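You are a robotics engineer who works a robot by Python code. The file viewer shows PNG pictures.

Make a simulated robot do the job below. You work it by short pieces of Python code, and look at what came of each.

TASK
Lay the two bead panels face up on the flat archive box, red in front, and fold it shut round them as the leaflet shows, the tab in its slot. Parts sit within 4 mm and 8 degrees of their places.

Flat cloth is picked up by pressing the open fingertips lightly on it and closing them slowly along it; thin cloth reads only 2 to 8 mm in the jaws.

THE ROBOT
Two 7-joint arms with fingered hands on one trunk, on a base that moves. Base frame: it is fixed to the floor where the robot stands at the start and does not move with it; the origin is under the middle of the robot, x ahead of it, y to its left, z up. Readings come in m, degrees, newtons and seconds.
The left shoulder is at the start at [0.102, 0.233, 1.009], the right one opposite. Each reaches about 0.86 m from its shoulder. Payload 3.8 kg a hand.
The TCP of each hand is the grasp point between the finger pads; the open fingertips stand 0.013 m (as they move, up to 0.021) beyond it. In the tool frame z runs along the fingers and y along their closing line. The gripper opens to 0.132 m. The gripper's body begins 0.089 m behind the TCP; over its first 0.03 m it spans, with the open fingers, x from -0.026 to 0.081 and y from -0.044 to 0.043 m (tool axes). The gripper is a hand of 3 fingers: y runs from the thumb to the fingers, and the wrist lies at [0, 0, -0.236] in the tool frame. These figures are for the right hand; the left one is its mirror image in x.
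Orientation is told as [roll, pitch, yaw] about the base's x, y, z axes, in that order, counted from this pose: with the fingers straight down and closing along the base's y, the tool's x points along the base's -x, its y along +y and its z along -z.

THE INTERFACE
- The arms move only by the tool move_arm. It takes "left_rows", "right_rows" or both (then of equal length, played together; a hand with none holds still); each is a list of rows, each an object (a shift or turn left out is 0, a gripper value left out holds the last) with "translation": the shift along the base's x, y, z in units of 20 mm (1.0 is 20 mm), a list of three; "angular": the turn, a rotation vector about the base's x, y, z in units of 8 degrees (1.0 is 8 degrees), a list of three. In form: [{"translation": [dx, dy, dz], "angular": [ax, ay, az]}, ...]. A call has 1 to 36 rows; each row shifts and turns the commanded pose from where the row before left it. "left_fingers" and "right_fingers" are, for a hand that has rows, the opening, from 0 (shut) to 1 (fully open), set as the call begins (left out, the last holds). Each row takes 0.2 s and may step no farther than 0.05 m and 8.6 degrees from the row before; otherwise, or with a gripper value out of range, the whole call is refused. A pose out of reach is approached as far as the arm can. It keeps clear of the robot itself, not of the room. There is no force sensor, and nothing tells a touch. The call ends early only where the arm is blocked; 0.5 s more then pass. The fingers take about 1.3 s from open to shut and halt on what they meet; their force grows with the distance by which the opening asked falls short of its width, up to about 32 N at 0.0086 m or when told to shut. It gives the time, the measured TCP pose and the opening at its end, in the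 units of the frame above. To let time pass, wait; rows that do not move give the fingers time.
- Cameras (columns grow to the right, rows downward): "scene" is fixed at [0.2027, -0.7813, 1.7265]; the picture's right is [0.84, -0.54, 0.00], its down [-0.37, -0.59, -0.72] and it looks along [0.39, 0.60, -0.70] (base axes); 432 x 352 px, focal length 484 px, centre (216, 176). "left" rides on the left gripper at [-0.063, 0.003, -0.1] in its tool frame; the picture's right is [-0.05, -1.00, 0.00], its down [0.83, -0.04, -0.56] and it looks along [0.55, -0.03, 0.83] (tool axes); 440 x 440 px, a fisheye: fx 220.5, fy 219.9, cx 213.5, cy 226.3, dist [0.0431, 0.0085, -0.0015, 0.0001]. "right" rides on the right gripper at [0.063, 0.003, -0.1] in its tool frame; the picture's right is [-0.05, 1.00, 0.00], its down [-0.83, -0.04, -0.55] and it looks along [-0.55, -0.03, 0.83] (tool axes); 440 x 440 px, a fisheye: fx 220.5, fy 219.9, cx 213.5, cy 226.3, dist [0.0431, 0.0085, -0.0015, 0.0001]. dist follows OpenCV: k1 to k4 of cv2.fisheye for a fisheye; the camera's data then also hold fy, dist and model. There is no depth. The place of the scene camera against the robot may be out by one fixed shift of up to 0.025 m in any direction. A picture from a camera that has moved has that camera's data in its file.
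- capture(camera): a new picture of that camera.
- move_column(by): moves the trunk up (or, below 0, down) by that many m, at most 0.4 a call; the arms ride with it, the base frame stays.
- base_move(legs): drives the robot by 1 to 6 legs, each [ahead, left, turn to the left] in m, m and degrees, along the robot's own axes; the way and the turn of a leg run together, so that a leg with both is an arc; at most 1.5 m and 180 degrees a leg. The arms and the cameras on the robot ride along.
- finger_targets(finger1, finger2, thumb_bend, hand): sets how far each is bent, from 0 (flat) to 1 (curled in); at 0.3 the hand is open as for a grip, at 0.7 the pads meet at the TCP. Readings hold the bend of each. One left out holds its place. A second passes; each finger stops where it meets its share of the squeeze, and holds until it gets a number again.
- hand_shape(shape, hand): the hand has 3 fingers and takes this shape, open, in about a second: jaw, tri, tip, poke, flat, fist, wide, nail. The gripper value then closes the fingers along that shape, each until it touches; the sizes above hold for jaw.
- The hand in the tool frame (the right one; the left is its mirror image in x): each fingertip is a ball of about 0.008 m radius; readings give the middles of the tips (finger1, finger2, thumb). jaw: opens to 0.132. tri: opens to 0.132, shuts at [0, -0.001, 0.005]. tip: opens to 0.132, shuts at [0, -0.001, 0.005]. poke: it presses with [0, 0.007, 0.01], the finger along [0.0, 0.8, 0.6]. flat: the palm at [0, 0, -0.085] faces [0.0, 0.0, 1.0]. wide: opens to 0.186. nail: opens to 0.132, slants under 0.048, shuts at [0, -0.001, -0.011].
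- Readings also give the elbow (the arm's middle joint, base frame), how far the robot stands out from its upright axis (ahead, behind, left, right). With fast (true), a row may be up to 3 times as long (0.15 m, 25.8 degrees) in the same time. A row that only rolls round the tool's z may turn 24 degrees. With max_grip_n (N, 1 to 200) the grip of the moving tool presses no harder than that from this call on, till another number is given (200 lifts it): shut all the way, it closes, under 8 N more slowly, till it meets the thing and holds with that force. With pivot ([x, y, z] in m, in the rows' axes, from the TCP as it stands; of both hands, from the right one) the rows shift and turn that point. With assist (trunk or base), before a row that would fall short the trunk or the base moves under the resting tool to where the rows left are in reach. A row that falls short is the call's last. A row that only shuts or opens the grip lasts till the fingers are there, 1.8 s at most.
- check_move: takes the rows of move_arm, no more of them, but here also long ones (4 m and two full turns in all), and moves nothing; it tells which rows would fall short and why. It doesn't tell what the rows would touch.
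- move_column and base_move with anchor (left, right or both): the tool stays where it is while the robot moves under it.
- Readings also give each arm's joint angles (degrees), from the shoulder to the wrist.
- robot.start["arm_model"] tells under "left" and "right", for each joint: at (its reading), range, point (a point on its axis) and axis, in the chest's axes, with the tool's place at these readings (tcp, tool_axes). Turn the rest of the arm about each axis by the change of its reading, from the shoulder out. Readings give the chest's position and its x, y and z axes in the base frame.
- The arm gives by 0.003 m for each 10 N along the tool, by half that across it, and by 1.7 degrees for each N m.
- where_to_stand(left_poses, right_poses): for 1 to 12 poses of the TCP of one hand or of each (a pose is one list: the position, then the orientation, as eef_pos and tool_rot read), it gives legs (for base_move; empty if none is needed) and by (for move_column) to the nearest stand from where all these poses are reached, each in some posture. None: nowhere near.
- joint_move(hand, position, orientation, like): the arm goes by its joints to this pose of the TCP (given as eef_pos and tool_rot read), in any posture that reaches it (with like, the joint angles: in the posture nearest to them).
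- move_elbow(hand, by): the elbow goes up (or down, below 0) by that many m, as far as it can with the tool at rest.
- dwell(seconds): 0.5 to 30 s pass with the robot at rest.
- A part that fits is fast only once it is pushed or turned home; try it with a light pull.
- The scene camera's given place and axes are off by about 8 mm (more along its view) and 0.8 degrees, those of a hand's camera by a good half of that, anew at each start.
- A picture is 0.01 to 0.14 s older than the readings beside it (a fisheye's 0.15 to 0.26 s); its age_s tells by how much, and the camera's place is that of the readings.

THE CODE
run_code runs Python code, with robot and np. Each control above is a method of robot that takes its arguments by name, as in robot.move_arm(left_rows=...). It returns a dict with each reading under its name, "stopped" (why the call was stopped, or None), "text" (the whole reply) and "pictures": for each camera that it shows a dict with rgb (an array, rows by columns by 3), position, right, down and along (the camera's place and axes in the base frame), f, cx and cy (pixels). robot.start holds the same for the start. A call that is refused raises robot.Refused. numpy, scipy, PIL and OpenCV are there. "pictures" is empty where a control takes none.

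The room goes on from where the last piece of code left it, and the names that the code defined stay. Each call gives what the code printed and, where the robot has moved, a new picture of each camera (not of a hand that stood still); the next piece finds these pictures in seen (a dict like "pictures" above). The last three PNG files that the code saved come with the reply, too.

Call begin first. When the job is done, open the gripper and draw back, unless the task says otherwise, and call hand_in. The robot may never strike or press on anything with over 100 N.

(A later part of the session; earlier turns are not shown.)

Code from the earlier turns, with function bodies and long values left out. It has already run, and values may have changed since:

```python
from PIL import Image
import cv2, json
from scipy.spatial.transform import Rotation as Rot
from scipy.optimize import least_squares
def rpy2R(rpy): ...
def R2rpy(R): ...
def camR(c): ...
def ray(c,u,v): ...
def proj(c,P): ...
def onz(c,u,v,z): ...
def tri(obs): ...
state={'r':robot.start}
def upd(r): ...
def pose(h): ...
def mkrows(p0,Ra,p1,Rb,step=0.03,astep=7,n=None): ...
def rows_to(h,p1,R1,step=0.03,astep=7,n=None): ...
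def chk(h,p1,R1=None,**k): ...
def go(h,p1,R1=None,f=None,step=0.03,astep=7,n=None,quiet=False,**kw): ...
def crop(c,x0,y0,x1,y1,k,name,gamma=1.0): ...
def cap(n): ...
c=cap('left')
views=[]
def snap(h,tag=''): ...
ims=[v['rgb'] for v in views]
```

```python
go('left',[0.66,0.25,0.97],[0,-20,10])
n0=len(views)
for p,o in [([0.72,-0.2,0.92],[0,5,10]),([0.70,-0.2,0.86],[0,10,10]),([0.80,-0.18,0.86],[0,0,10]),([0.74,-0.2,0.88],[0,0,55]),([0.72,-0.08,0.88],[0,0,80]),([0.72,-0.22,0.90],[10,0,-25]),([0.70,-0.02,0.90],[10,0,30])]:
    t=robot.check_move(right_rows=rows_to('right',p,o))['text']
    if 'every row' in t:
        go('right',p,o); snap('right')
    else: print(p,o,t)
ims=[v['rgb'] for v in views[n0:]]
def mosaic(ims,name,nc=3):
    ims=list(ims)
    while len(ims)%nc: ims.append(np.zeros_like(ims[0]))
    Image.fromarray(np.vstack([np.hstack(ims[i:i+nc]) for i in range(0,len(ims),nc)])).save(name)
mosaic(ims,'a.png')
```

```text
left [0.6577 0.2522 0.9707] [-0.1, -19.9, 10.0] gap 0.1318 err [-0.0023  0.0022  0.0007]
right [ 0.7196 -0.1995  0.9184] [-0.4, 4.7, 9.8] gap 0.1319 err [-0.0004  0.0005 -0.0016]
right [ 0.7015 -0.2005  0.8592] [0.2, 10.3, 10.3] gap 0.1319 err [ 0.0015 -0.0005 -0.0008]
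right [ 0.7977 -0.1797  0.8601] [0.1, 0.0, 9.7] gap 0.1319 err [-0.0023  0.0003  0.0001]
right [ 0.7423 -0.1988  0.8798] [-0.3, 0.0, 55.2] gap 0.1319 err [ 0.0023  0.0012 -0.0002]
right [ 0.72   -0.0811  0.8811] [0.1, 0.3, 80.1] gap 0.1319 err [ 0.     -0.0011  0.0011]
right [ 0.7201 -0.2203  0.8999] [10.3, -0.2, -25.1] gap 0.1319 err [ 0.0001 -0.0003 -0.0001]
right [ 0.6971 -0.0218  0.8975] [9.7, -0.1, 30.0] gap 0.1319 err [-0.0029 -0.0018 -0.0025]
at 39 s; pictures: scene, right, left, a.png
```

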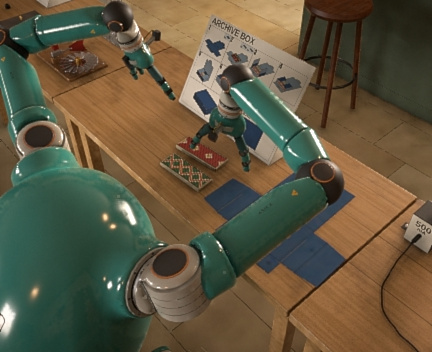

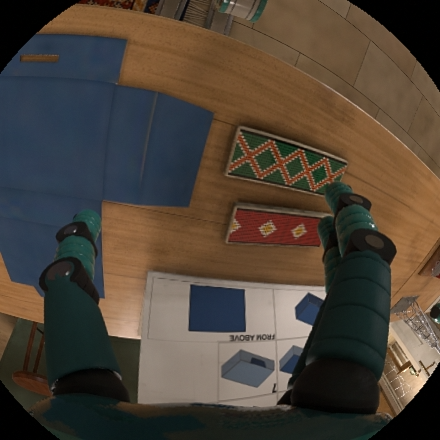

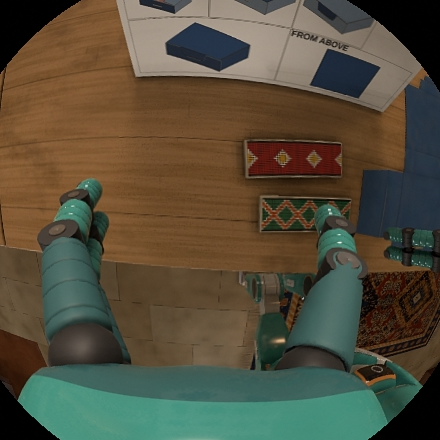

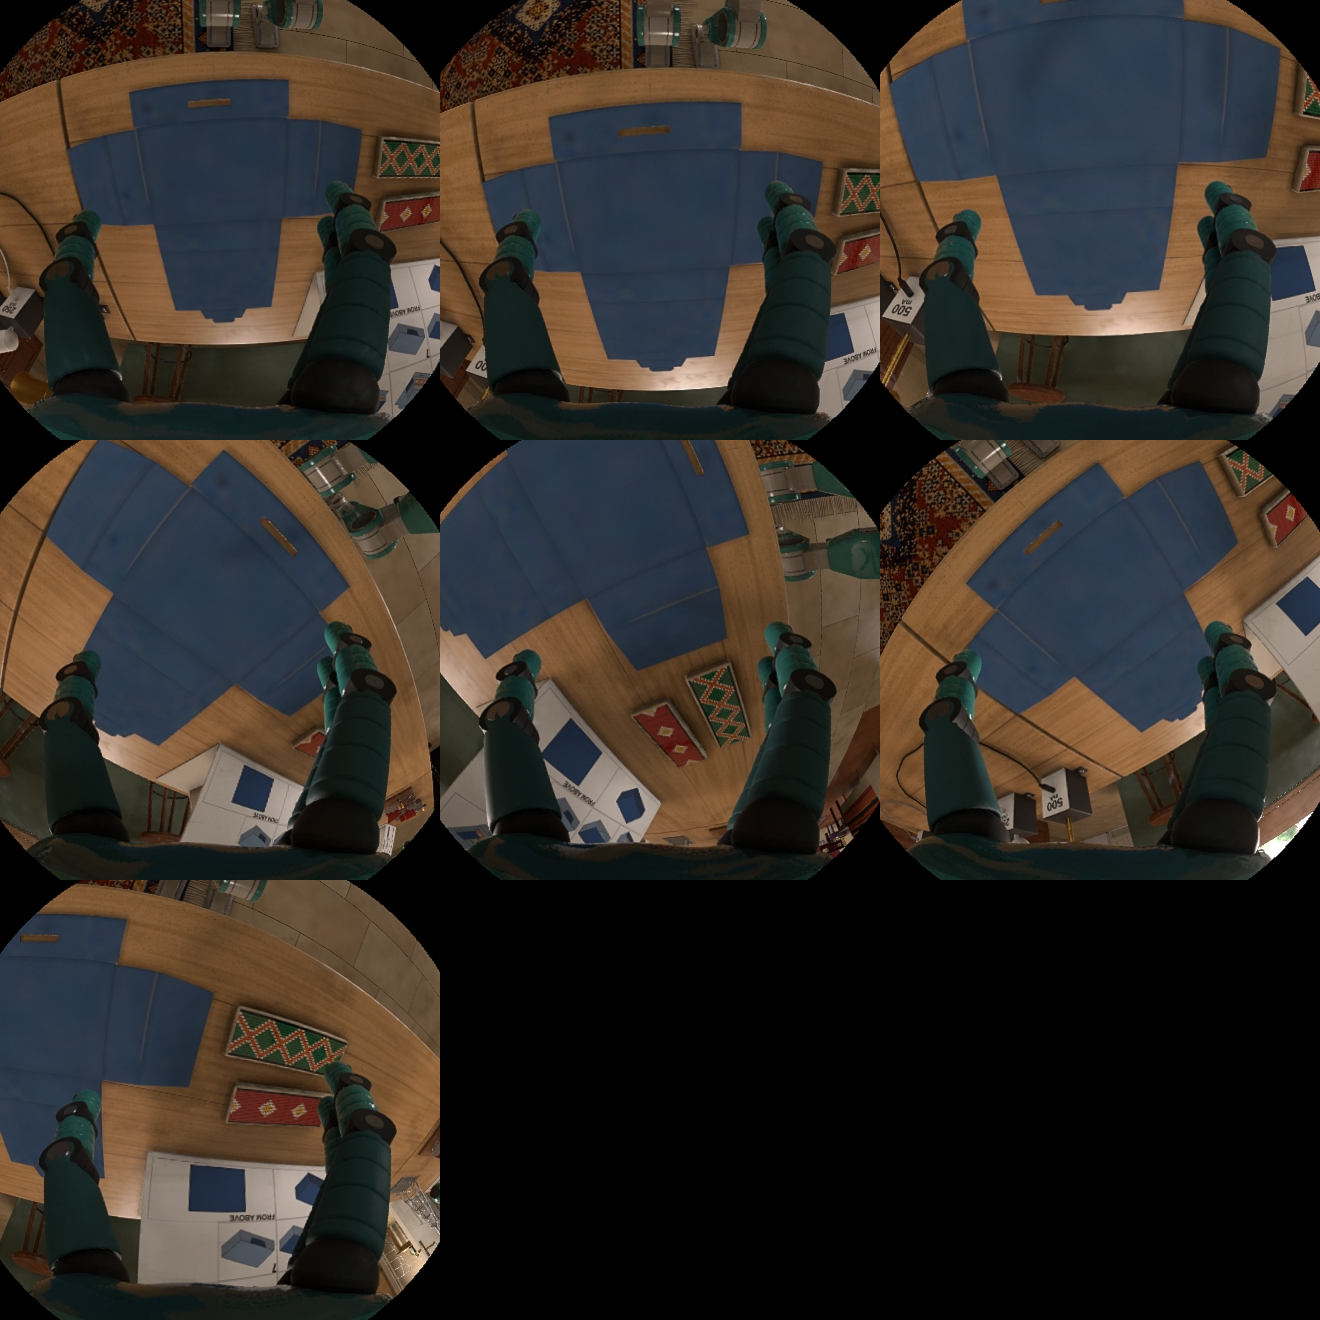

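```python
go('right',[0.70,-0.45,0.97],[0,0,10])
n0=len(views)
for p,o in [([0.72,-0.10,0.93],[0,-25,10]),([0.71,-0.18,0.87],[0,-25,10]),([0.76,-0.16,0.86],[0,-20,-35]),([0.72,-0.15,0.88],[0,-10,-80]),([0.82,-0.15,0.86],[0,-35,0])]:
    t=robot.check_move(left_rows=rows_to('left',p,o))['text']
    if 'every row' in t:
        go('left',p,o); snap('left')
    else: print(p,o,t)
mosaic([v['rgb'] for v in views[n0:]],'a.png')
def ortho(c,z,x0,x1,y0,y1,res=0.0005,T=None):
    # picture up = +x, picture left = +y (of frame T=(origin,yaw))
    xs=np.arange(x1,x0,-res); ys=np.arange(y1,y0,-res)
    X,Y=np.meshgrid(xs,ys,indexing='ij')
    if T is not None:
        o,a=T; ca,sa=np.cos(np.radians(a)),np.sin(np.radians(a)); X,Y=o[0]+ca*X-sa*Y,o[1]+sa*X+ca*Y
    uv=proj(c,np.stack([X,Y,np.full_like(X,z)],-1)).astype(np.float32)
    return cv2.remap(c['rgb'],uv[...,0],uv[...,1],cv2.INTER_CUBIC)
Image.fromarray(ortho(views[5],0.765,0.55,1.1,-0.45,0.1)).save('o.png')
```

```text
right [ 0.6998 -0.4492  0.9698] [0.3, 0.1, 10.4] gap 0.1319 err [-0.0002  0.0008 -0.0002]
left [ 0.7196 -0.099   0.9279] [0.0, -24.8, 10.0] gap 0.1318 err [-0.0004  0.001  -0.0021]
left [ 0.7103 -0.181   0.8721] [0.4, -25.1, 9.8] gap 0.1318 err [ 0.0003 -0.001   0.0021]
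left [ 0.7601 -0.1585  0.8593] [0.1, -20.4, -35.1] gap 0.1318 err [ 0.0001  0.0015 -0.0007]
left [ 0.719  -0.1498  0.8803] [-0.1, -9.8, -79.6] gap 0.1318 err [-0.001   0.0002  0.0003]
left [ 0.8214 -0.1515  0.8601] [0.1, -34.8, 0.1] gap 0.1318 err [ 0.0014 -0.0015  0.0001]
at 55 s; pictures: scene, right, left, a.png, o.png
```

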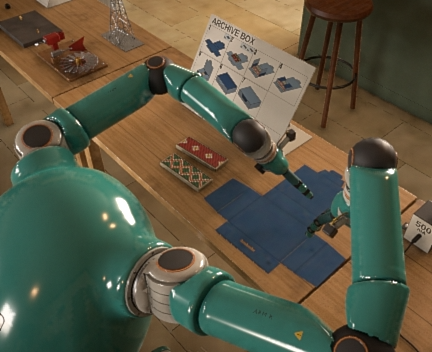

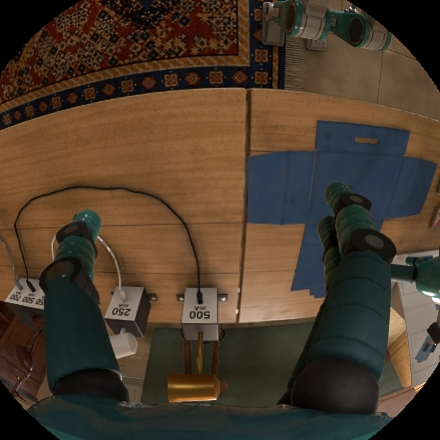

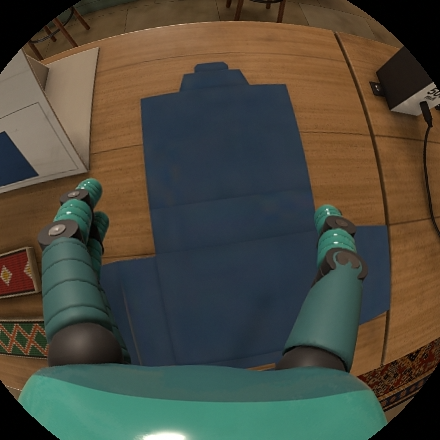

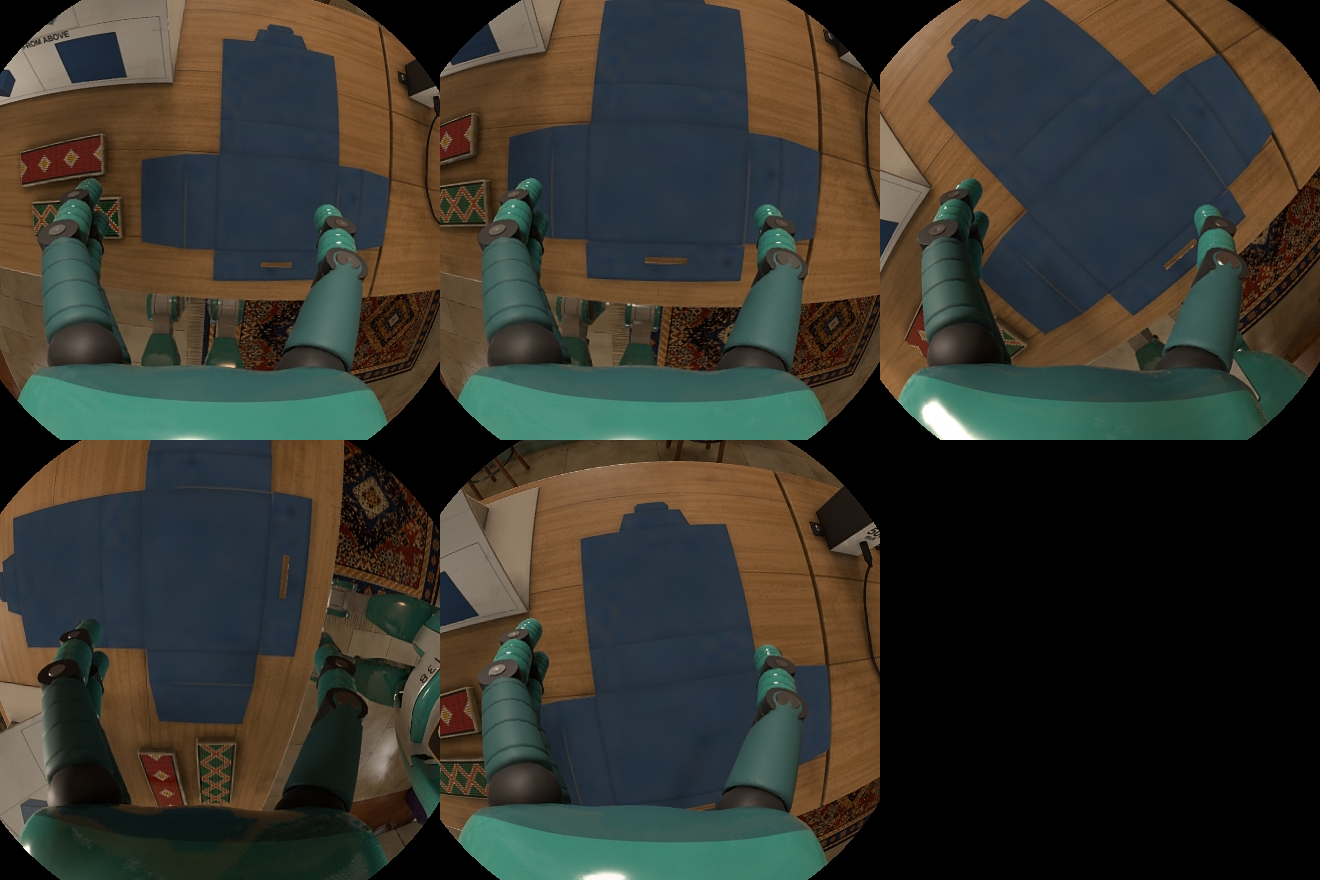

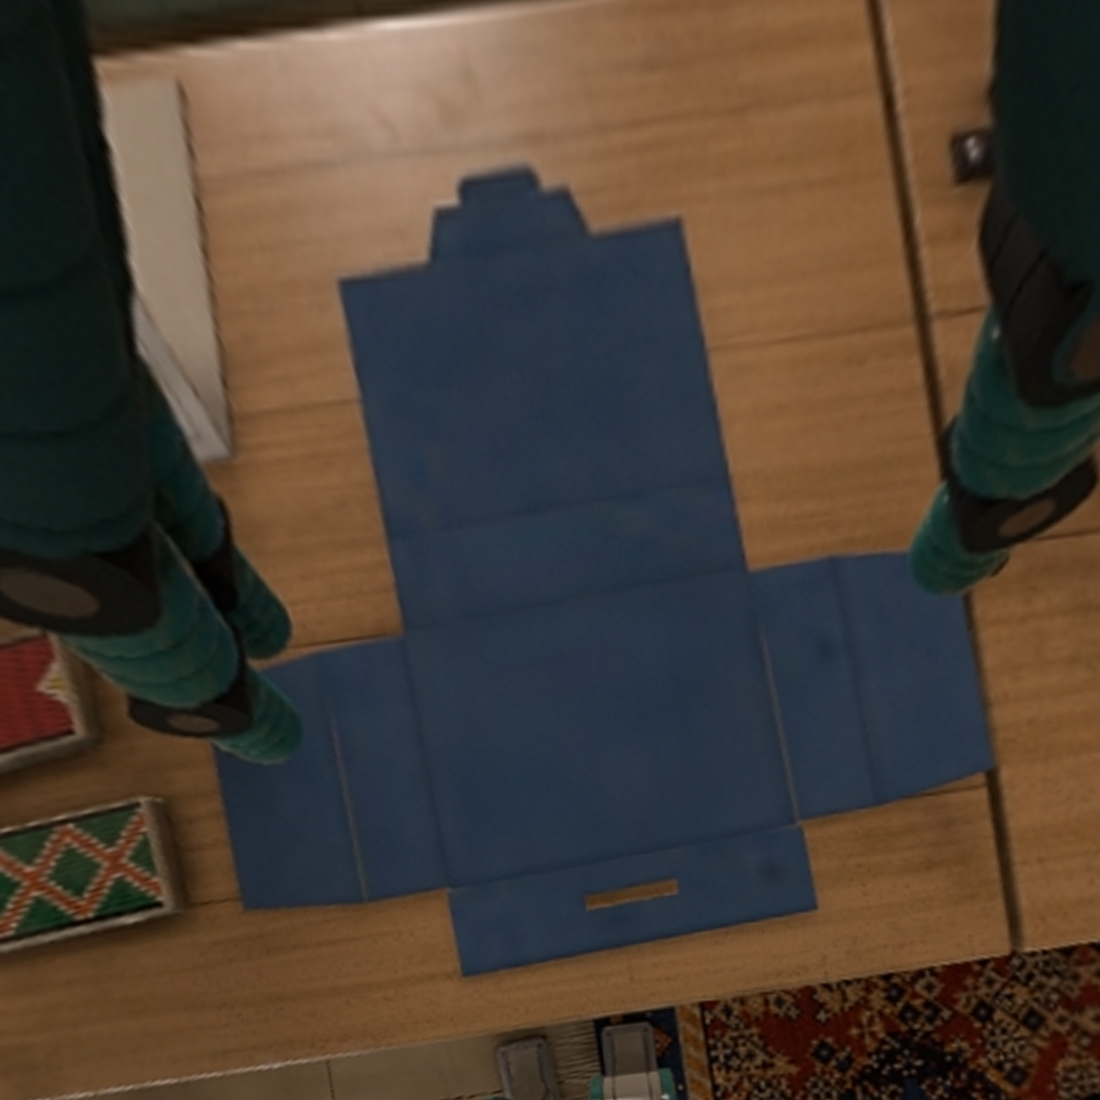

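```python
names=['ox','oy','yaw','z','af','ab','b','uf','sw','sf','st','ul','slu0','slu1','slv','ut','utab','vt0','vt1','vtab']
g0=dict(ox=0.735,oy=-0.2,yaw=10.3,z=0.765,af=-0.063,ab=0.063,b=0.087,uf=-0.109,sw=0.132,sf=0.19,st=0.008,ul=0.24,slu0=-0.089,slu1=-0.081,slv=0.0235,ut=0.266,utab=0.28,vt0=0.04,vt1=0.034,vtab=0.02)
o=np.array([1.1-0.0005*np.mean([887,826,572,635]),0.1-0.0005*np.mean([449,800,749,403])]); g0['ox'],g0['oy']=o
def segs(g):
    G=type('G',(),g); out=[]
    # each seg: p,q with inside(blue) to the left of p->q (u forward, v left => ccw)
    half=[((G.uf,0),(G.uf,-G.b)),((G.uf,-G.b),(G.af-0.003,-G.b)),((G.af,-G.b-0.003),(G.af,-G.sw)),((G.af,-G.sw),(G.af+G.st,-G.sf)),((G.af+G.st,-G.sf),(G.ab-G.st,-G.sf)),
      ((G.ab-G.st,-G.sf),(G.ab,-G.sw)),((G.ab,-G.sw),(G.ab,-G.b-0.003)),((G.ab+0.003,-G.b),(G.ul,-G.b)),((G.ul,-G.b),(G.ul,-G.vt0)),((G.ul,-G.vt0),(G.ut,-G.vt1)),((G.ut,-G.vt1),(G.ut,-G.vtab)),((G.ut,-G.vtab),(G.utab,-G.vtab)),((G.utab,-G.vtab),(G.utab,0)),
      ((G.slu0,-G.slv),(G.slu0,0)),((G.slu1,0),(G.slu1,-G.slv)),((G.slu1,-G.slv),(G.slu0,-G.slv))]
    for p,q in half:
        out.append((p,q)); out.append(((q[0],-q[1]),(p[0],-p[1])))
    return np.array(out,float)
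def b2w(g,uv,z=None):
    uv=np.asarray(uv,float); a=np.radians(g['yaw']); ca,sa=np.cos(a),np.sin(a)
    zz=g['z'] if z is None else z
    return np.stack([g['ox']+ca*uv[...,0]-sa*uv[...,1],g['oy']+sa*uv[...,0]+ca*uv[...,1],np.zeros(uv.shape[:-1])+zz],-1)
def corr(c,d):
    # d: 3 shift (camera axes, m), 3 rot (camera axes, rad)
    C=camR(c); U,_,V=np.linalg.svd(C); C=U@V
    C2=(C.T@Rot.from_rotvec(d[3:6]).as_matrix()).T
    c2=dict(c); c2['position']=np.array(c['position'])+C.T@d[:3]; c2['right'],c2['down'],c2['along']=C2; return c2
from scipy.ndimage import map_coordinates
def blueness(rgb):
    x=rgb.astype(float); return x[...,0]-x[...,2]
def isblue(p): return (p[2]>p[1]*1.15)&(p[2]>p[0]*1.3)&(p[2]>35)
def iswood(p): return (p[0]>p[1]*1.15)&(p[0]>p[2]*1.4)&(p[0]>60)
def edges(c,g,W):
    sg=segs(g); obs=[]; im=c['rgb'].astype(float); bl=blueness(c['rgb'])
    for i,(p,q) in enumerate(sg):
        Ln=np.linalg.norm(q-p); n=max(1,int(Ln/0.008))
        for t in (np.arange(n)+0.5)/n:
            P=b2w(g,p+(q-p)*t); a=proj(c,P); b=proj(c,b2w(g,p+(q-p)*t+0.001*(q-p)/Ln))
            if not(8<a[0]<432 and 8<a[1]<360) or np.hypot(a[0]-213,a[1]-226)>235: continue
            d=(b-a); sc=np.linalg.norm(d); d/=sc; nrm=np.array([d[1],-d[0]])
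            ins=proj(c,b2w(g,p+(q-p)*t+0.001*np.array([-(q-p)[1],(q-p)[0]])/Ln))-a
            if ins@nrm>0: nrm=-nrm
            s=np.arange(-W-2.5,W+2.51,0.25); xy=a[None]+s[:,None]*nrm
            v=map_coordinates(bl,[xy[:,1],xy[:,0]],order=1,mode='nearest')
            gr=v[8:]-v[:-8]; ss=s[4:-4]; k=np.argmax(np.where(abs(ss)<=W,gr,-1))
            if gr[k]<25: continue
            s0=ss[k]; col=lambda s_:[map_coordinates(im[...,j],[[a[1]+s_*nrm[1]],[a[0]+s_*nrm[0]]],order=1,mode='nearest')[0] for j in range(3)]
            ci,co=col(s0-2.5),col(s0+2.2)
            if not(isblue(ci) and iswood(co)): continue
            mid=((ci[0]-ci[2])+(co[0]-co[2]))/2; m=abs(s-s0)<2.2
            vv=np.maximum.accumulate(v[m]); s1=np.interp(mid,vv+np.arange(len(vv))*1e-6,s[m])
            obs.append((i,t,*(a+s1*nrm),*nrm))
    return np.array(obs)
nv=len(views)
x=np.r_[[g0[n] for n in names],np.zeros(12),np.zeros(6*nv)]
def unpack(x):
    g=dict(zip(names,x[:len(names)])); k=len(names)
    return g,{'left':x[k:k+6],'right':x[k+6:k+12]},x[k+12:].reshape(-1,6)
for W in (8,4,2):
    g,D,E=unpack(x)
    O=[edges(corr(v,D[v['hand']]+E[i]),g,W) for i,v in enumerate(views)]
    def res(x):
        g,D,E=unpack(x); sg=segs(g); out=[]
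        for i,v in enumerate(views):
            ob=O[i]
            if len(ob)==0: continue
            s=sg[ob[:,0].astype(int)]; P=b2w(g,s[:,0]+(s[:,1]-s[:,0])*ob[:,1:2])
            out.append(((proj(corr(v,D[v['hand']]+E[i]),P)-ob[:,2:4])*ob[:,4:6]).sum(1)/0.4)
        for h in D: out.append(D[h]/np.array([.004]*3+[.008]*3))
        out.append((E/np.array([.0003]*3+[.0012]*3)).ravel())
        return np.concatenate(out)
    sol=least_squares(res,x,loss='soft_l1',x_scale='jac',max_nfev=15); x=sol.x
    print(W,[len(o) for o in O],np.median(abs(sol.fun))*0.4)
g,D,E=unpack(x)
print({k:round(v,4) for k,v in g.items()}); print(D); print(E*1000)
```

```text
8 [37, 16, 90, 38, 135, 165, 139, 116, 122, 82, 144, 73, 147, 124, 125, 112, 66] 0.2348263320193759
4 [61, 28, 107, 49, 146, 166, 139, 119, 129, 87, 147, 78, 164, 135, 153, 129, 93] 0.12175522290160246
2 [68, 37, 107, 50, 149, 171, 143, 122, 131, 90, 151, 80, 169, 138, 155, 131, 96] 0.11041912495603685
{'ox': np.float64(0.7358), 'oy': np.float64(-0.1967), 'yaw': np.float64(10.7379), 'z': np.float64(0.7625), 'af': np.float64(-0.0632), 'ab': np.float64(0.0658), 'b': np.float64(0.0886), 'uf': np.float64(-0.1087), 'sw': np.float64(0.1323), 'sf': np.float64(0.1926), 'st': np.float64(0.0079), 'ul': np.float64(0.2499), 'slu0': np.float64(-0.0874), 'slu1': np.float64(-0.0801), 'slv': np.float64(0.0235), 'ut': np.float64(0.2761), 'utab': np.float64(0.2903), 'vt0': np.float64(0.0423), 'vt1': np.float64(0.0343), 'vtab': np.float64(0.0206)}
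{'left': array([ 0.0042,  0.0031, -0.0092,  0.0019, -0.0072, -0.0012]), 'right': array([ 0.0046, -0.0022,  0.0004, -0.0095, -0.0042, -0.003 ])}
[[ 0.2107  0.4258 -0.0209 -3.1975  2.7796 -0.0316]
 [-0.9788  0.0685 -0.2692 -1.2893  0.6534 -0.8613]
 [-0.2193  0.0109 -0.1776  0.311  -1.697   0.848 ]
 [ 0.0244  0.1167  0.0634 -0.674   0.1861 -0.6553]
 [ 0.5084 -0.0227 -0.0145 -2.0836  0.7662  1.5762]
 [ 0.034  -0.2654  0.1437 -1.6464  0.0798  0.3012]
 [-0.1449 -0.3614  0.1857  0.0321 -1.0692  1.0662]
 [ 0.3837  0.5936 -1.2616  0.0121  0.1073  0.8837]
 [ 0.084  -0.1966 -0.1583  0.1746 -3.5871 -1.7543]
 [-0.4072  0.5527  0.2041 -1.5624 -1.0331 -3.0814]
 [-0.1141 -0.5739  0.936   0.5157  3.1723  3.1778]
 [ 0.2551  0.287  -0.4271  1.2361  4.1879 -1.4562]
 [ 0.0638  0.5164 -0.0504  1.63    0.6219 -1.6809]
 [-0.1559 -0.0006  2.6995  3.2946 -0.5482  0.939 ]
 [-0.0612 -0.1306 -0.5312  0.7961 -2.6373  0.1406]
 [-0.1525 -0.7506  0.2252 -1.8128 -2.5892 -3.1335]
 [ 1.4631 -0.6373  0.0668  1.7313  0.5049  1.1312]]
at 55 s; pictures: none, as the robot has not moved
```

```python
def res(x):
    g,D,E=unpack(x); sg=segs(g); out=[]
    for i,v in enumerate(views[:nv]):
        ob=O[i]
        s=sg[ob[:,0].astype(int)]; P=b2w(g,s[:,0]+(s[:,1]-s[:,0])*ob[:,1:2])
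        out.append(((proj(corr(v,D[v['hand']]+E[i]),P)-ob[:,2:4])*ob[:,4:6]).sum(1)/0.4)
    for h in D: out.append(D[h]/np.array([.003,.003,.006]+[.008]*3))
    out.append((E/np.array([.0005]*3+[.002]*3)).ravel())
    return np.concatenate(out)
sol=least_squares(res,x,x_scale='jac',max_nfev=15); x=sol.x
g,D,E=unpack(x); g={k:float(v) for k,v in g.items()}
print({k:round(v,4) for k,v in g.items()}); print(D)
cov=np.linalg.inv(sol.jac.T@sol.jac); sd=np.sqrt(np.diag(cov)); print(sd[:4],sd[len(names):len(names)+12])
CV=[corr(v,D[v['hand']]+E[i]) for i,v in enumerate(views)]
def drawtips(c,h,read,im,k=1):
    p=np.array(read[h+'_eef_pos']);R=rpy2R(read[h+'_tool_rot'])
    for t in read[h+'_fingertips']:
        P=p+R@np.array(t); d=P-c['position']; d/=np.linalg.norm(d); e1=np.cross(d,[0.3,0.2,1]);e1/=np.linalg.norm(e1);e2=np.cross(d,e1)
        a=np.linspace(0,2*np.pi,30)[:,None]; uv=proj(c,P+0.008*(np.cos(a)*e1+np.sin(a)*e2))
        cv2.polylines(im,[np.int32((uv+0.5)*k)],True,(255,255,0),1)
outs=[]
for i in (0,6):
    v=views[i]; im=cv2.resize(v['rgb'],None,fx=4,fy=4,interpolation=cv2.INTER_CUBIC); drawtips(corr(v,D[v['hand']]),v['hand'],v['read'],im,4); outs.append(im[650:1050,200:1500])
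Image.fromarray(np.vstack(outs)).save('a.png')
T=((g['ox'],g['oy']),g['yaw'])
os_=[ortho(CV[i],g['z'],-0.12,0.30,-0.2,0.2,0.0004,T).astype(float) for i in (12,13)]
im=np.clip((os_[1][...,2]-30)*3,0,255).astype(np.uint8)
Image.fromarray(im).save('o.png')
im=np.clip((ortho(CV[16],g['z'],-0.12,0.30,-0.2,0.2,0.0004,T)[...,2].astype(float)-30)*3,0,255).astype(np.uint8)
Image.fromarray(im).save('o2.png')
```

```text
{'ox': 0.0472, 'oy': -0.3296, 'yaw': 10.9662, 'z': 0.7617, 'af': 0.6399, 'ab': 0.7686, 'b': 0.0889, 'uf': 0.5947, 'sw': 0.1319, 'sf': 0.1921, 'st': 0.0079, 'ul': 0.9537, 'slu0': 0.6159, 'slu1': 0.6232, 'slv': 0.0233, 'ut': 0.9801, 'utab': 0.9944, 'vt0': 0.0425, 'vt1': 0.0346, 'vtab': 0.0207}
{'left': array([ 0.004 ,  0.0034, -0.0078,  0.0052, -0.0077, -0.0071]), 'right': array([ 0.0044, -0.0029,  0.0021, -0.0141, -0.0012, -0.0076])}
[787.1995 152.5335   0.0733   0.001 ] [0.0004 0.0004 0.0009 0.0008 0.0008 0.0014 0.0003 0.0005 0.0009 0.0009 0.0011 0.0013]
at 55 s; pictures: a.png, o.png, o2.png
```

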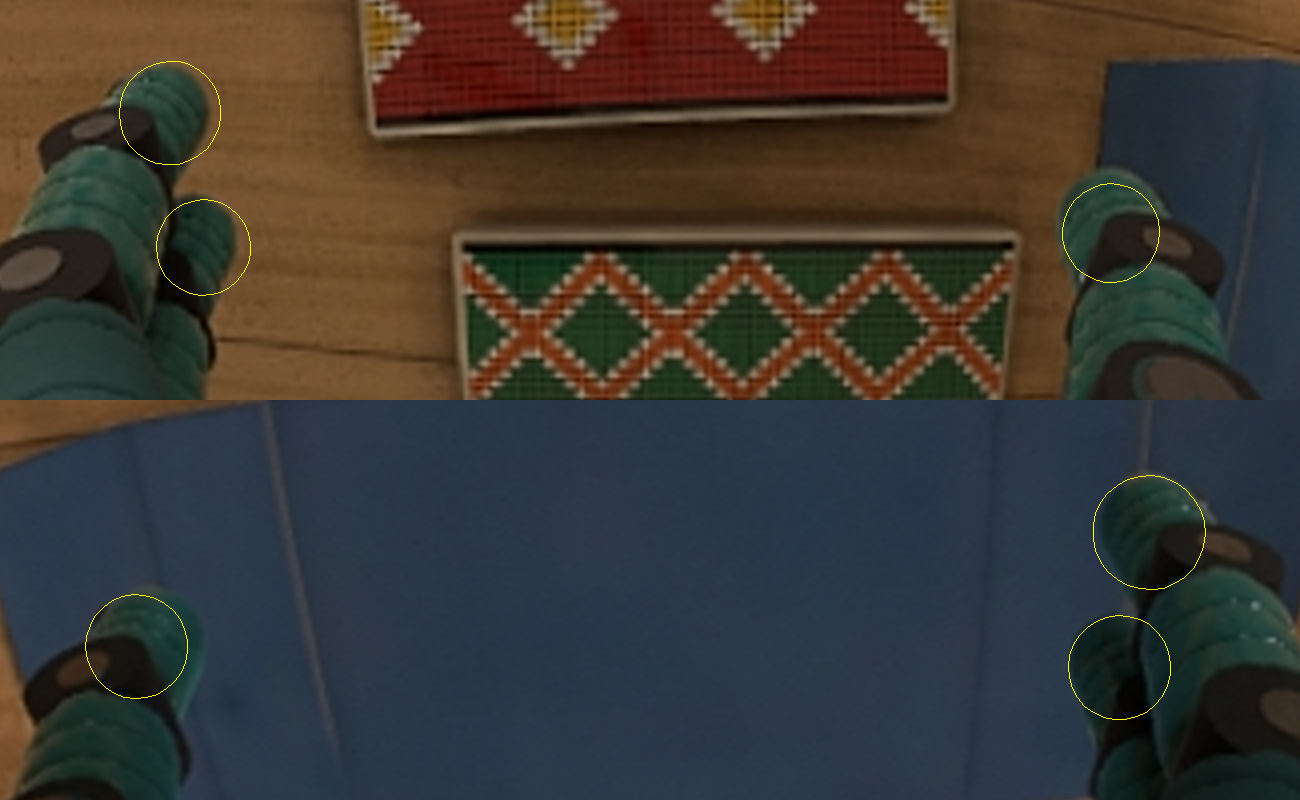

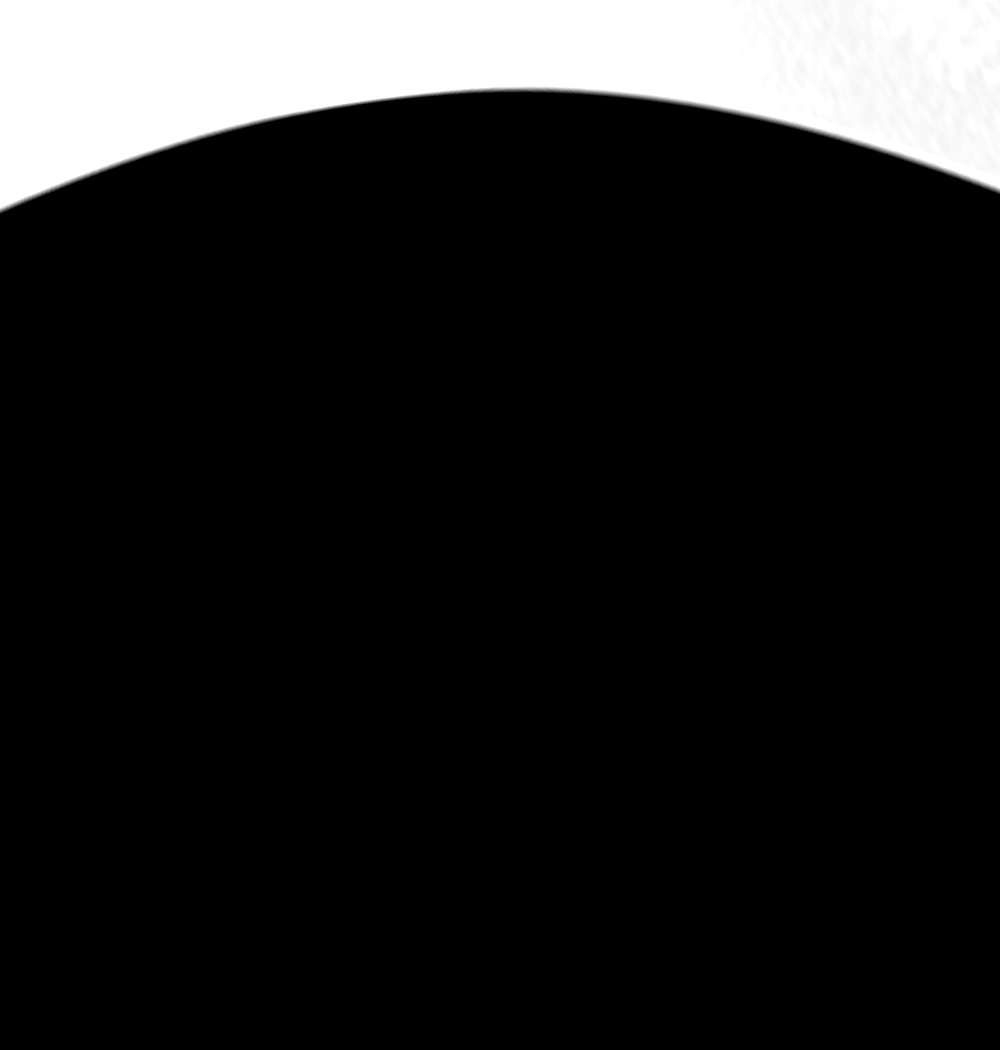

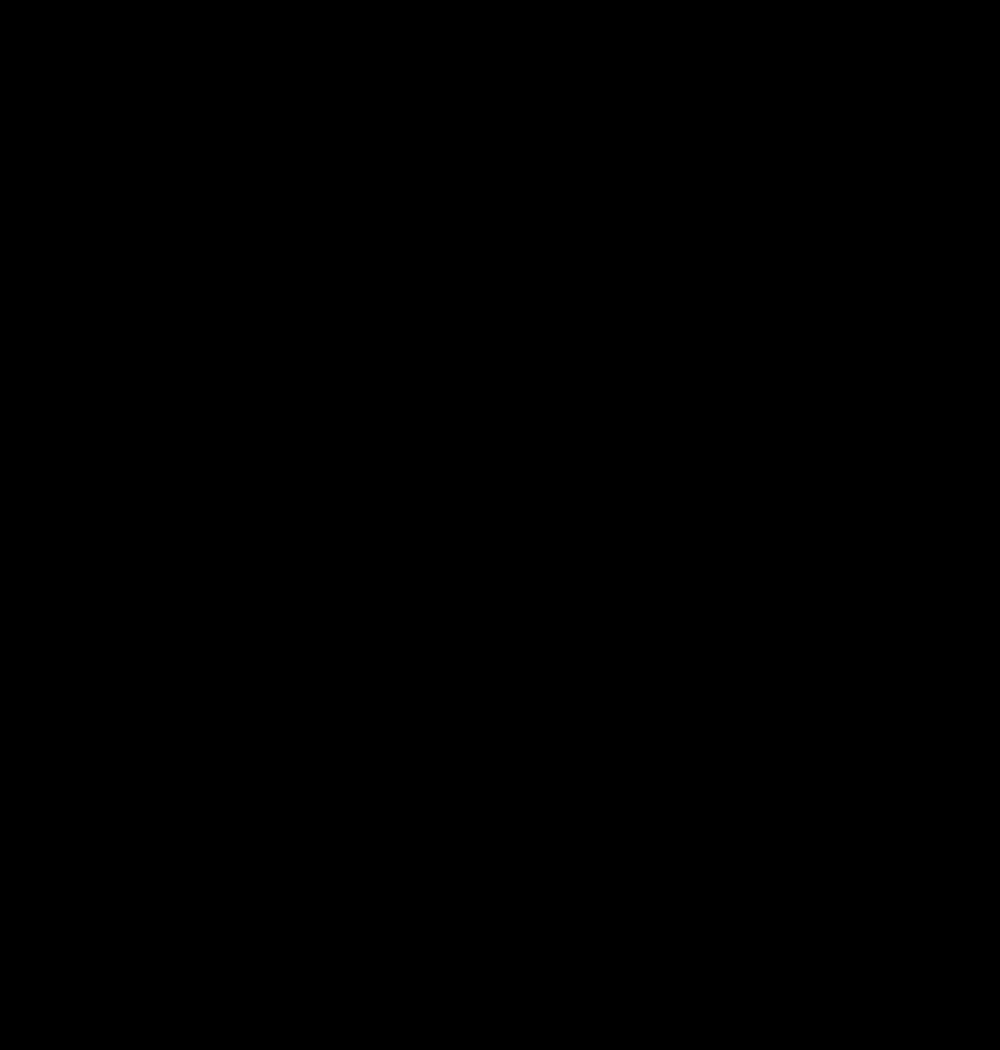

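```python
sh=(g['af']+g['ab'])/2
o=b2w(g,[sh,0]); g['ox'],g['oy']=o[:2]
for k in ['af','ab','uf','ul','slu0','slu1','ut','utab']: g[k]-=sh
x[:len(names)]=[g[n] for n in names]
res0=res
def res(x): return np.r_[res0(x),(x[4]+x[5])*1e4]
sol=least_squares(res,x,x_scale='jac',max_nfev=30); x=sol.x
g,D,E=unpack(x); g={k:float(v) for k,v in g.items()}
print({k:round(v,4) for k,v in g.items()}); print(D); print(E*1000)
CV=[corr(v,D[v['hand']]+E[i]) for i,v in enumerate(views)]
T=((g['ox'],g['oy']),g['yaw'])
for i,n in ((13,'o.png'),(16,'o2.png')):
    im=np.clip((ortho(CV[i],g['z'],-0.12,0.30,-0.2,0.2,0.0004,T)[...,2].astype(float)-40)*5,0,255).astype(np.uint8)
    Image.fromarray(im).save(n)
Image.fromarray(np.hstack([ortho(CV[i],g['z']+0.012,-0.1,0.15,0.2,0.46,0.0004,T) for i in (0,2)])).save('a.png')
```

```text
{'ox': 0.7386, 'oy': -0.1956, 'yaw': 10.9662, 'z': 0.7617, 'af': -0.0644, 'ab': 0.0644, 'b': 0.0889, 'uf': -0.1095, 'sw': 0.1319, 'sf': 0.1921, 'st': 0.0079, 'ul': 0.2494, 'slu0': -0.0884, 'slu1': -0.0811, 'slv': 0.0233, 'ut': 0.2759, 'utab': 0.2901, 'vt0': 0.0425, 'vt1': 0.0346, 'vtab': 0.0207}
{'left': array([ 0.004 ,  0.0034, -0.0078,  0.0052, -0.0077, -0.0071]), 'right': array([ 0.0044, -0.0029,  0.0021, -0.0141, -0.0012, -0.0076])}
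[[ 0.3741  0.429  -0.2737 -6.2865  4.0787 -1.1033]
 [-0.8956  0.3567 -0.5942 -0.1431  4.6959 -2.3668]
 [-0.1123 -0.0802 -0.3349 -2.0199 -1.0674 -0.0013]
 [ 0.0892  0.1461 -0.2342 -4.1461  2.5099 -0.6727]
 [ 0.2558  0.193  -0.6671 -2.2439  1.3616  2.4476]
 [ 0.1277 -0.7616  0.4976 -4.1363  0.3887  1.7622]
 [-0.1035 -0.2734  0.6846 -2.639  -0.9749  2.1603]
 [ 0.9898  0.7535 -1.6176 -1.0355  0.238   2.3018]
 [ 0.464  -0.1846  0.1439 -0.686  -8.5566 -2.232 ]
 [-0.7861  0.5337 -0.1505  0.3943 -3.0706 -5.8468]
 [-0.3441 -0.9687  1.3533  1.0324  7.28    6.3456]
 [-0.2246  0.819  -0.8969  6.1905  4.6191 -4.9686]
 [ 0.1213  0.9062 -0.0381  4.7534  1.2655 -1.7887]
 [-0.3253 -0.1256  2.9073  7.6745  0.2546  2.4068]
 [-0.2097  0.063  -0.715   2.7327 -6.066   0.7829]
 [ 0.1562 -1.0192  0.6229 -4.1838 -7.1848 -3.5778]
 [ 0.6585 -0.7757 -0.7273  4.1852 -0.3306  3.4299]]
at 55 s; pictures: o.png, o2.png, a.png
```

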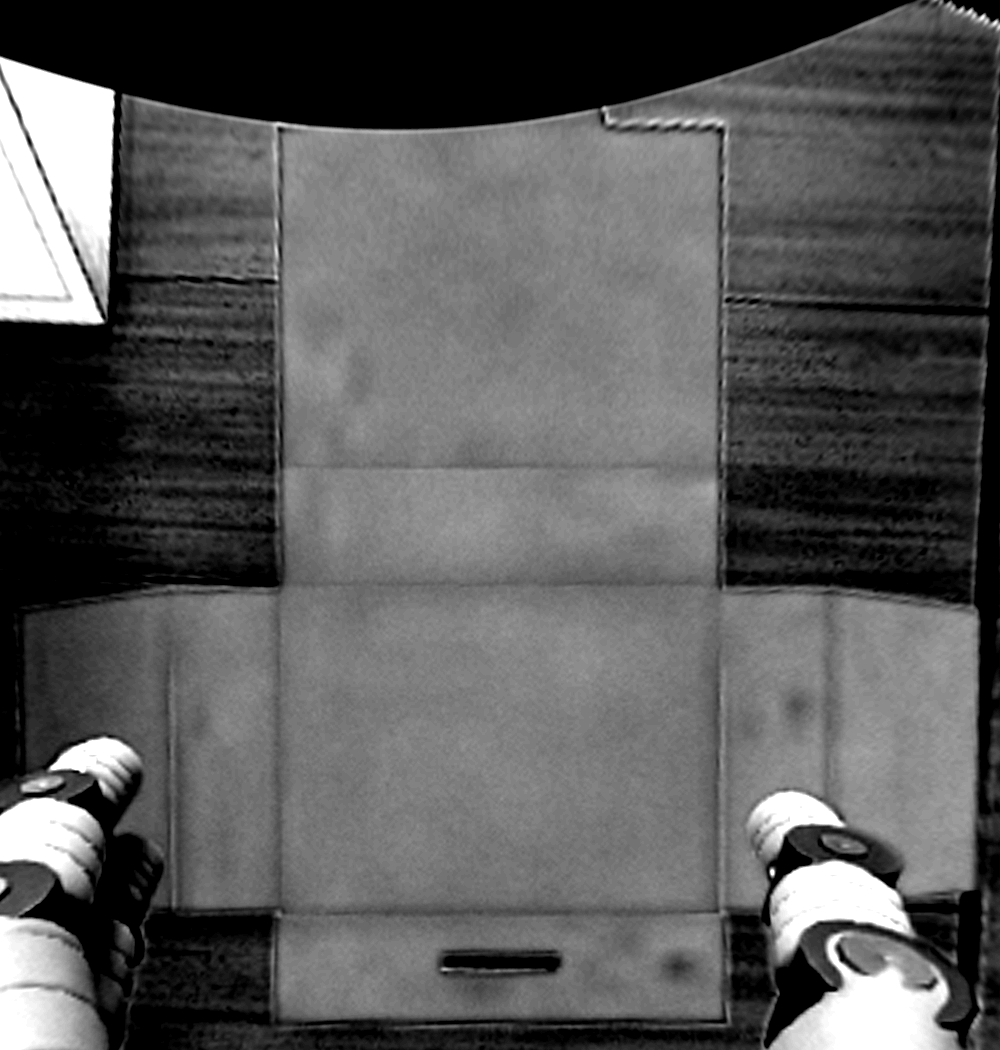

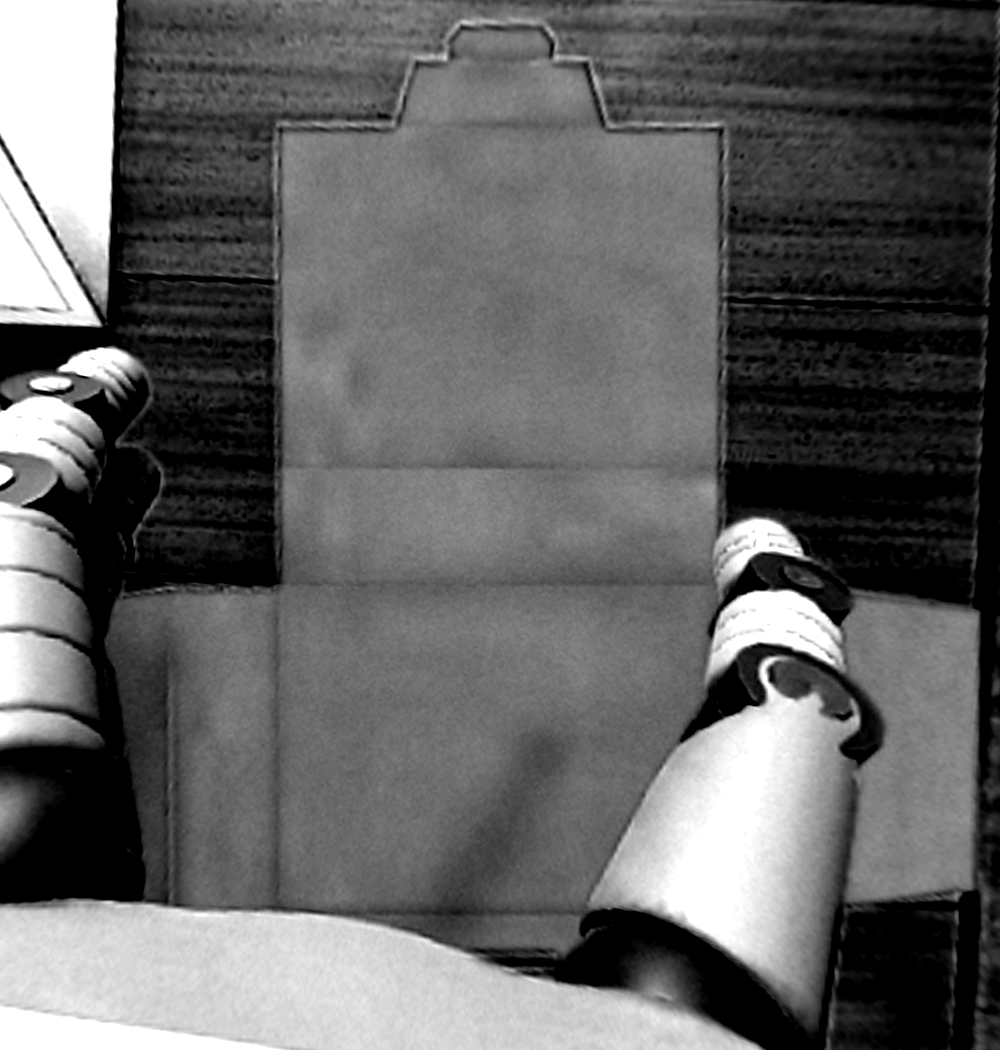

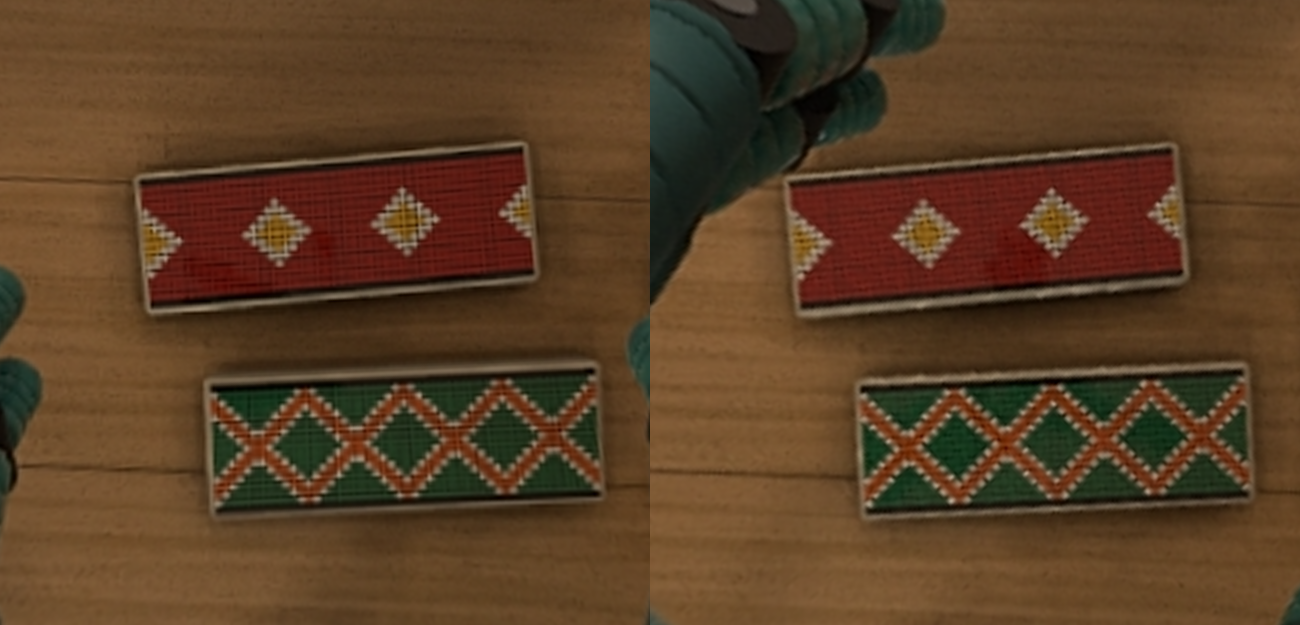

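```python
def zoff(uv,h):
    u,v=uv[...,0],uv[...,1]
    side=abs(v)>0.0905
    z=np.where(side&(v>0),np.interp(v,[0.0885,0.1315,0.192],[0,h[0],h[1]]),0)+np.where(side&(v<0),np.interp(-v,[0.0885,0.1315,0.192],[0,h[2],h[3]]),0)
    z=z+np.where(~side,np.interp(u,[-0.1095,-0.0648,0.066,0.1132,0.2494,0.276,0.29],[h[4],0,0,h[5],h[6],h[7],h[8]]),0)
    return z
def res2(y):
    x=y[:-9];h=y[-9:]
    g,D,E=unpack(x); sg=segs(g); out=[]
    for i,v in enumerate(views[:nv]):
        ob=O[i]
        s=sg[ob[:,0].astype(int)]; uv=s[:,0]+(s[:,1]-s[:,0])*ob[:,1:2]; P=b2w(g,uv,g['z']+zoff(uv,h))
        out.append(((proj(corr(v,D[v['hand']]+E[i]),P)-ob[:,2:4])*ob[:,4:6]).sum(1)/0.3)
    for k in D: out.append(D[k]/np.array([.003,.003,.006]+[.008]*3))
    out.append((E/np.array([.0005]*3+[.002]*3)).ravel()); out.append([(x[4]+x[5])*1e4])
    return np.concatenate(out)
y=np.r_[x,np.zeros(9)]
print((res2(y)**2).sum())
s2=least_squares(res2,y,x_scale='jac',max_nfev=30,loss='soft_l1'); y=s2.x
print((res2(y)**2).sum(),y[-9:]*1000)
g2,D2,E2=unpack(y[:-9]); print({k:round(float(v),4) for k,v in g2.items()}); print(D2); print(E2.std(0)*1000)
```

```text
2963.402385481072
3082.3264880390775 [ 0.0877 -0.3234 -0.1424  0.0056  1.5779 -1.7092 -0.7402 -0.9365  0.322 ]
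{'ox': 0.7373, 'oy': -0.196, 'yaw': 10.908, 'z': 0.7612, 'af': -0.0643, 'ab': 0.0643, 'b': 0.0887, 'uf': -0.1093, 'sw': 0.132, 'sf': 0.1923, 'st': 0.0079, 'ul': 0.2483, 'slu0': -0.0883, 'slu1': -0.0811, 'slv': 0.0234, 'ut': 0.2746, 'utab': 0.2876, 'vt0': 0.0423, 'vt1': 0.0342, 'vtab': 0.0205}
{'left': array([ 0.0034,  0.0024, -0.0071, -0.0006, -0.0049, -0.0043]), 'right': array([ 0.0047, -0.0024,  0.0025, -0.0074, -0.0029, -0.0058])}
[0.5866 0.5347 0.7794 3.0325 2.7369 1.6457]
at 55 s; pictures: none, as the robot has not moved
```

```python
G=dict(g2); G={k:float(v) for k,v in G.items()}; Dc={k:v.copy() for k,v in D2.items()}
ZT=0.7602
BX={'o':np.array([G['ox'],G['oy']]),'yaw':G['yaw']}
def Rz(a): return Rot.from_euler('z',a,degrees=True).as_matrix()
def B(u,v,w=0): return np.r_[BX['o'],ZT]+Rz(BX['yaw'])@np.array([u,v,w])
def toB(P): return (np.asarray(P)-np.r_[BX['o'],ZT])@Rz(BX['yaw'])
def BR(r,p,y): return Rz(BX['yaw'])@rpy2R([r,p,y])
def snap(h,wait=True):
    if wait: upd(robot.dwell(seconds=0.5))
    c=dict(robot.capture(camera=h)['pictures'][h]); c['hand']=h; c['read']=state['r']
    if h in Dc: c=corr(c,Dc[h])
    views.append(c); return c
go('left',[0.70,0.15,0.93],[0,-20,10])
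go('right',B(-0.03,-0.05,0.12),BR(0,-20,0))
chk('right',B(-0.07,0.0,0.05),BR(0,-45,0))
```

```text
left [0.7003 0.1488 0.928 ] [-0.5, -19.8, 10.1] gap 0.1318 err [ 0.0003 -0.0012 -0.002 ]
right [ 0.7197 -0.2491  0.8818] [-0.3, -20.2, 11.0] gap 0.1319 err [0.0024 0.0017 0.0016]
right hand would fall short: row 2, 3, 4 (row 2: joint 4 at its end (1 is at the shoulder); short by 0.023 m and 6.0 degrees; the last pose is in reach with the trunk moved by 0.15 m; with assist the robot looks for a place from which the rows are in reach)
right fingertips at the last pose, as now bent (base frame): [[0.649, -0.137, 0.799], [0.666, -0.134, 0.816], [0.685, -0.282, 0.808]]
at 60 s; pictures: scene, right, left
```

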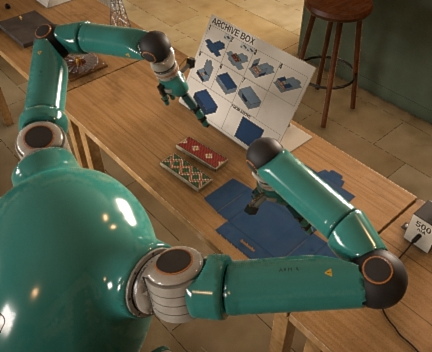

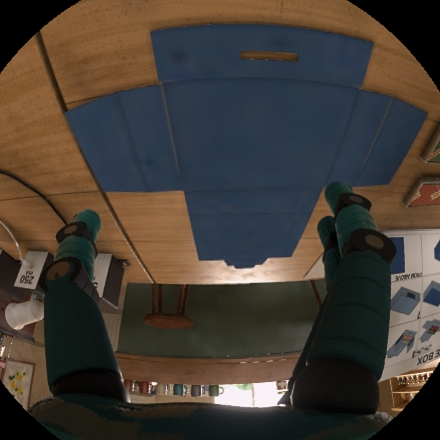

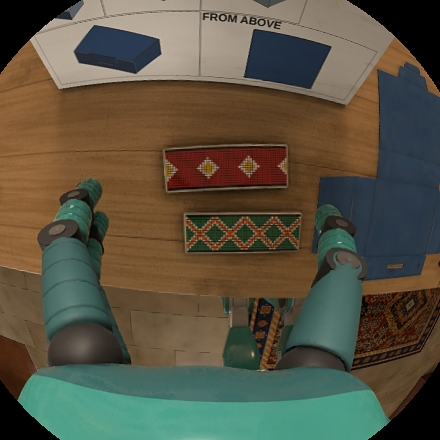

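```python
t=chk('right',B(0.0,-0.14,0.10),BR(0,-40,70))
if 'every' in t:
    go('right',B(0.0,-0.14,0.10),BR(0,-40,70))
    t=chk('right',B(0.02,-0.14,0.032),BR(0,-45,70))
    if 'every' in t:
        go('right',B(0.02,-0.14,0.032),BR(0,-45,70),step=0.02)
        c=snap('right'); Image.fromarray(c['rgb'][::-1,::-1]).resize((1320,1320),Image.BICUBIC).save('a.png')
```

```text
every row is in reach
right fingertips at the last pose, as now bent (base frame): [[0.689, -0.328, 0.849], [0.692, -0.31, 0.864], [0.838, -0.343, 0.857]]
right [ 0.7633 -0.3339  0.8612] [0.0, -40.1, 80.9] gap 0.1319 err [-0.0005 -0.0004  0.001 ]
every row is in reach
right fingertips at the last pose, as now bent (base frame): [[0.709, -0.323, 0.779], [0.712, -0.306, 0.796], [0.858, -0.338, 0.788]]
right [ 0.7832 -0.3304  0.7922] [0.3, -44.5, 81.2] gap 0.1319 err [-0.0002 -0.0007  0.    ]
at 65 s; pictures: scene, right, a.png
```

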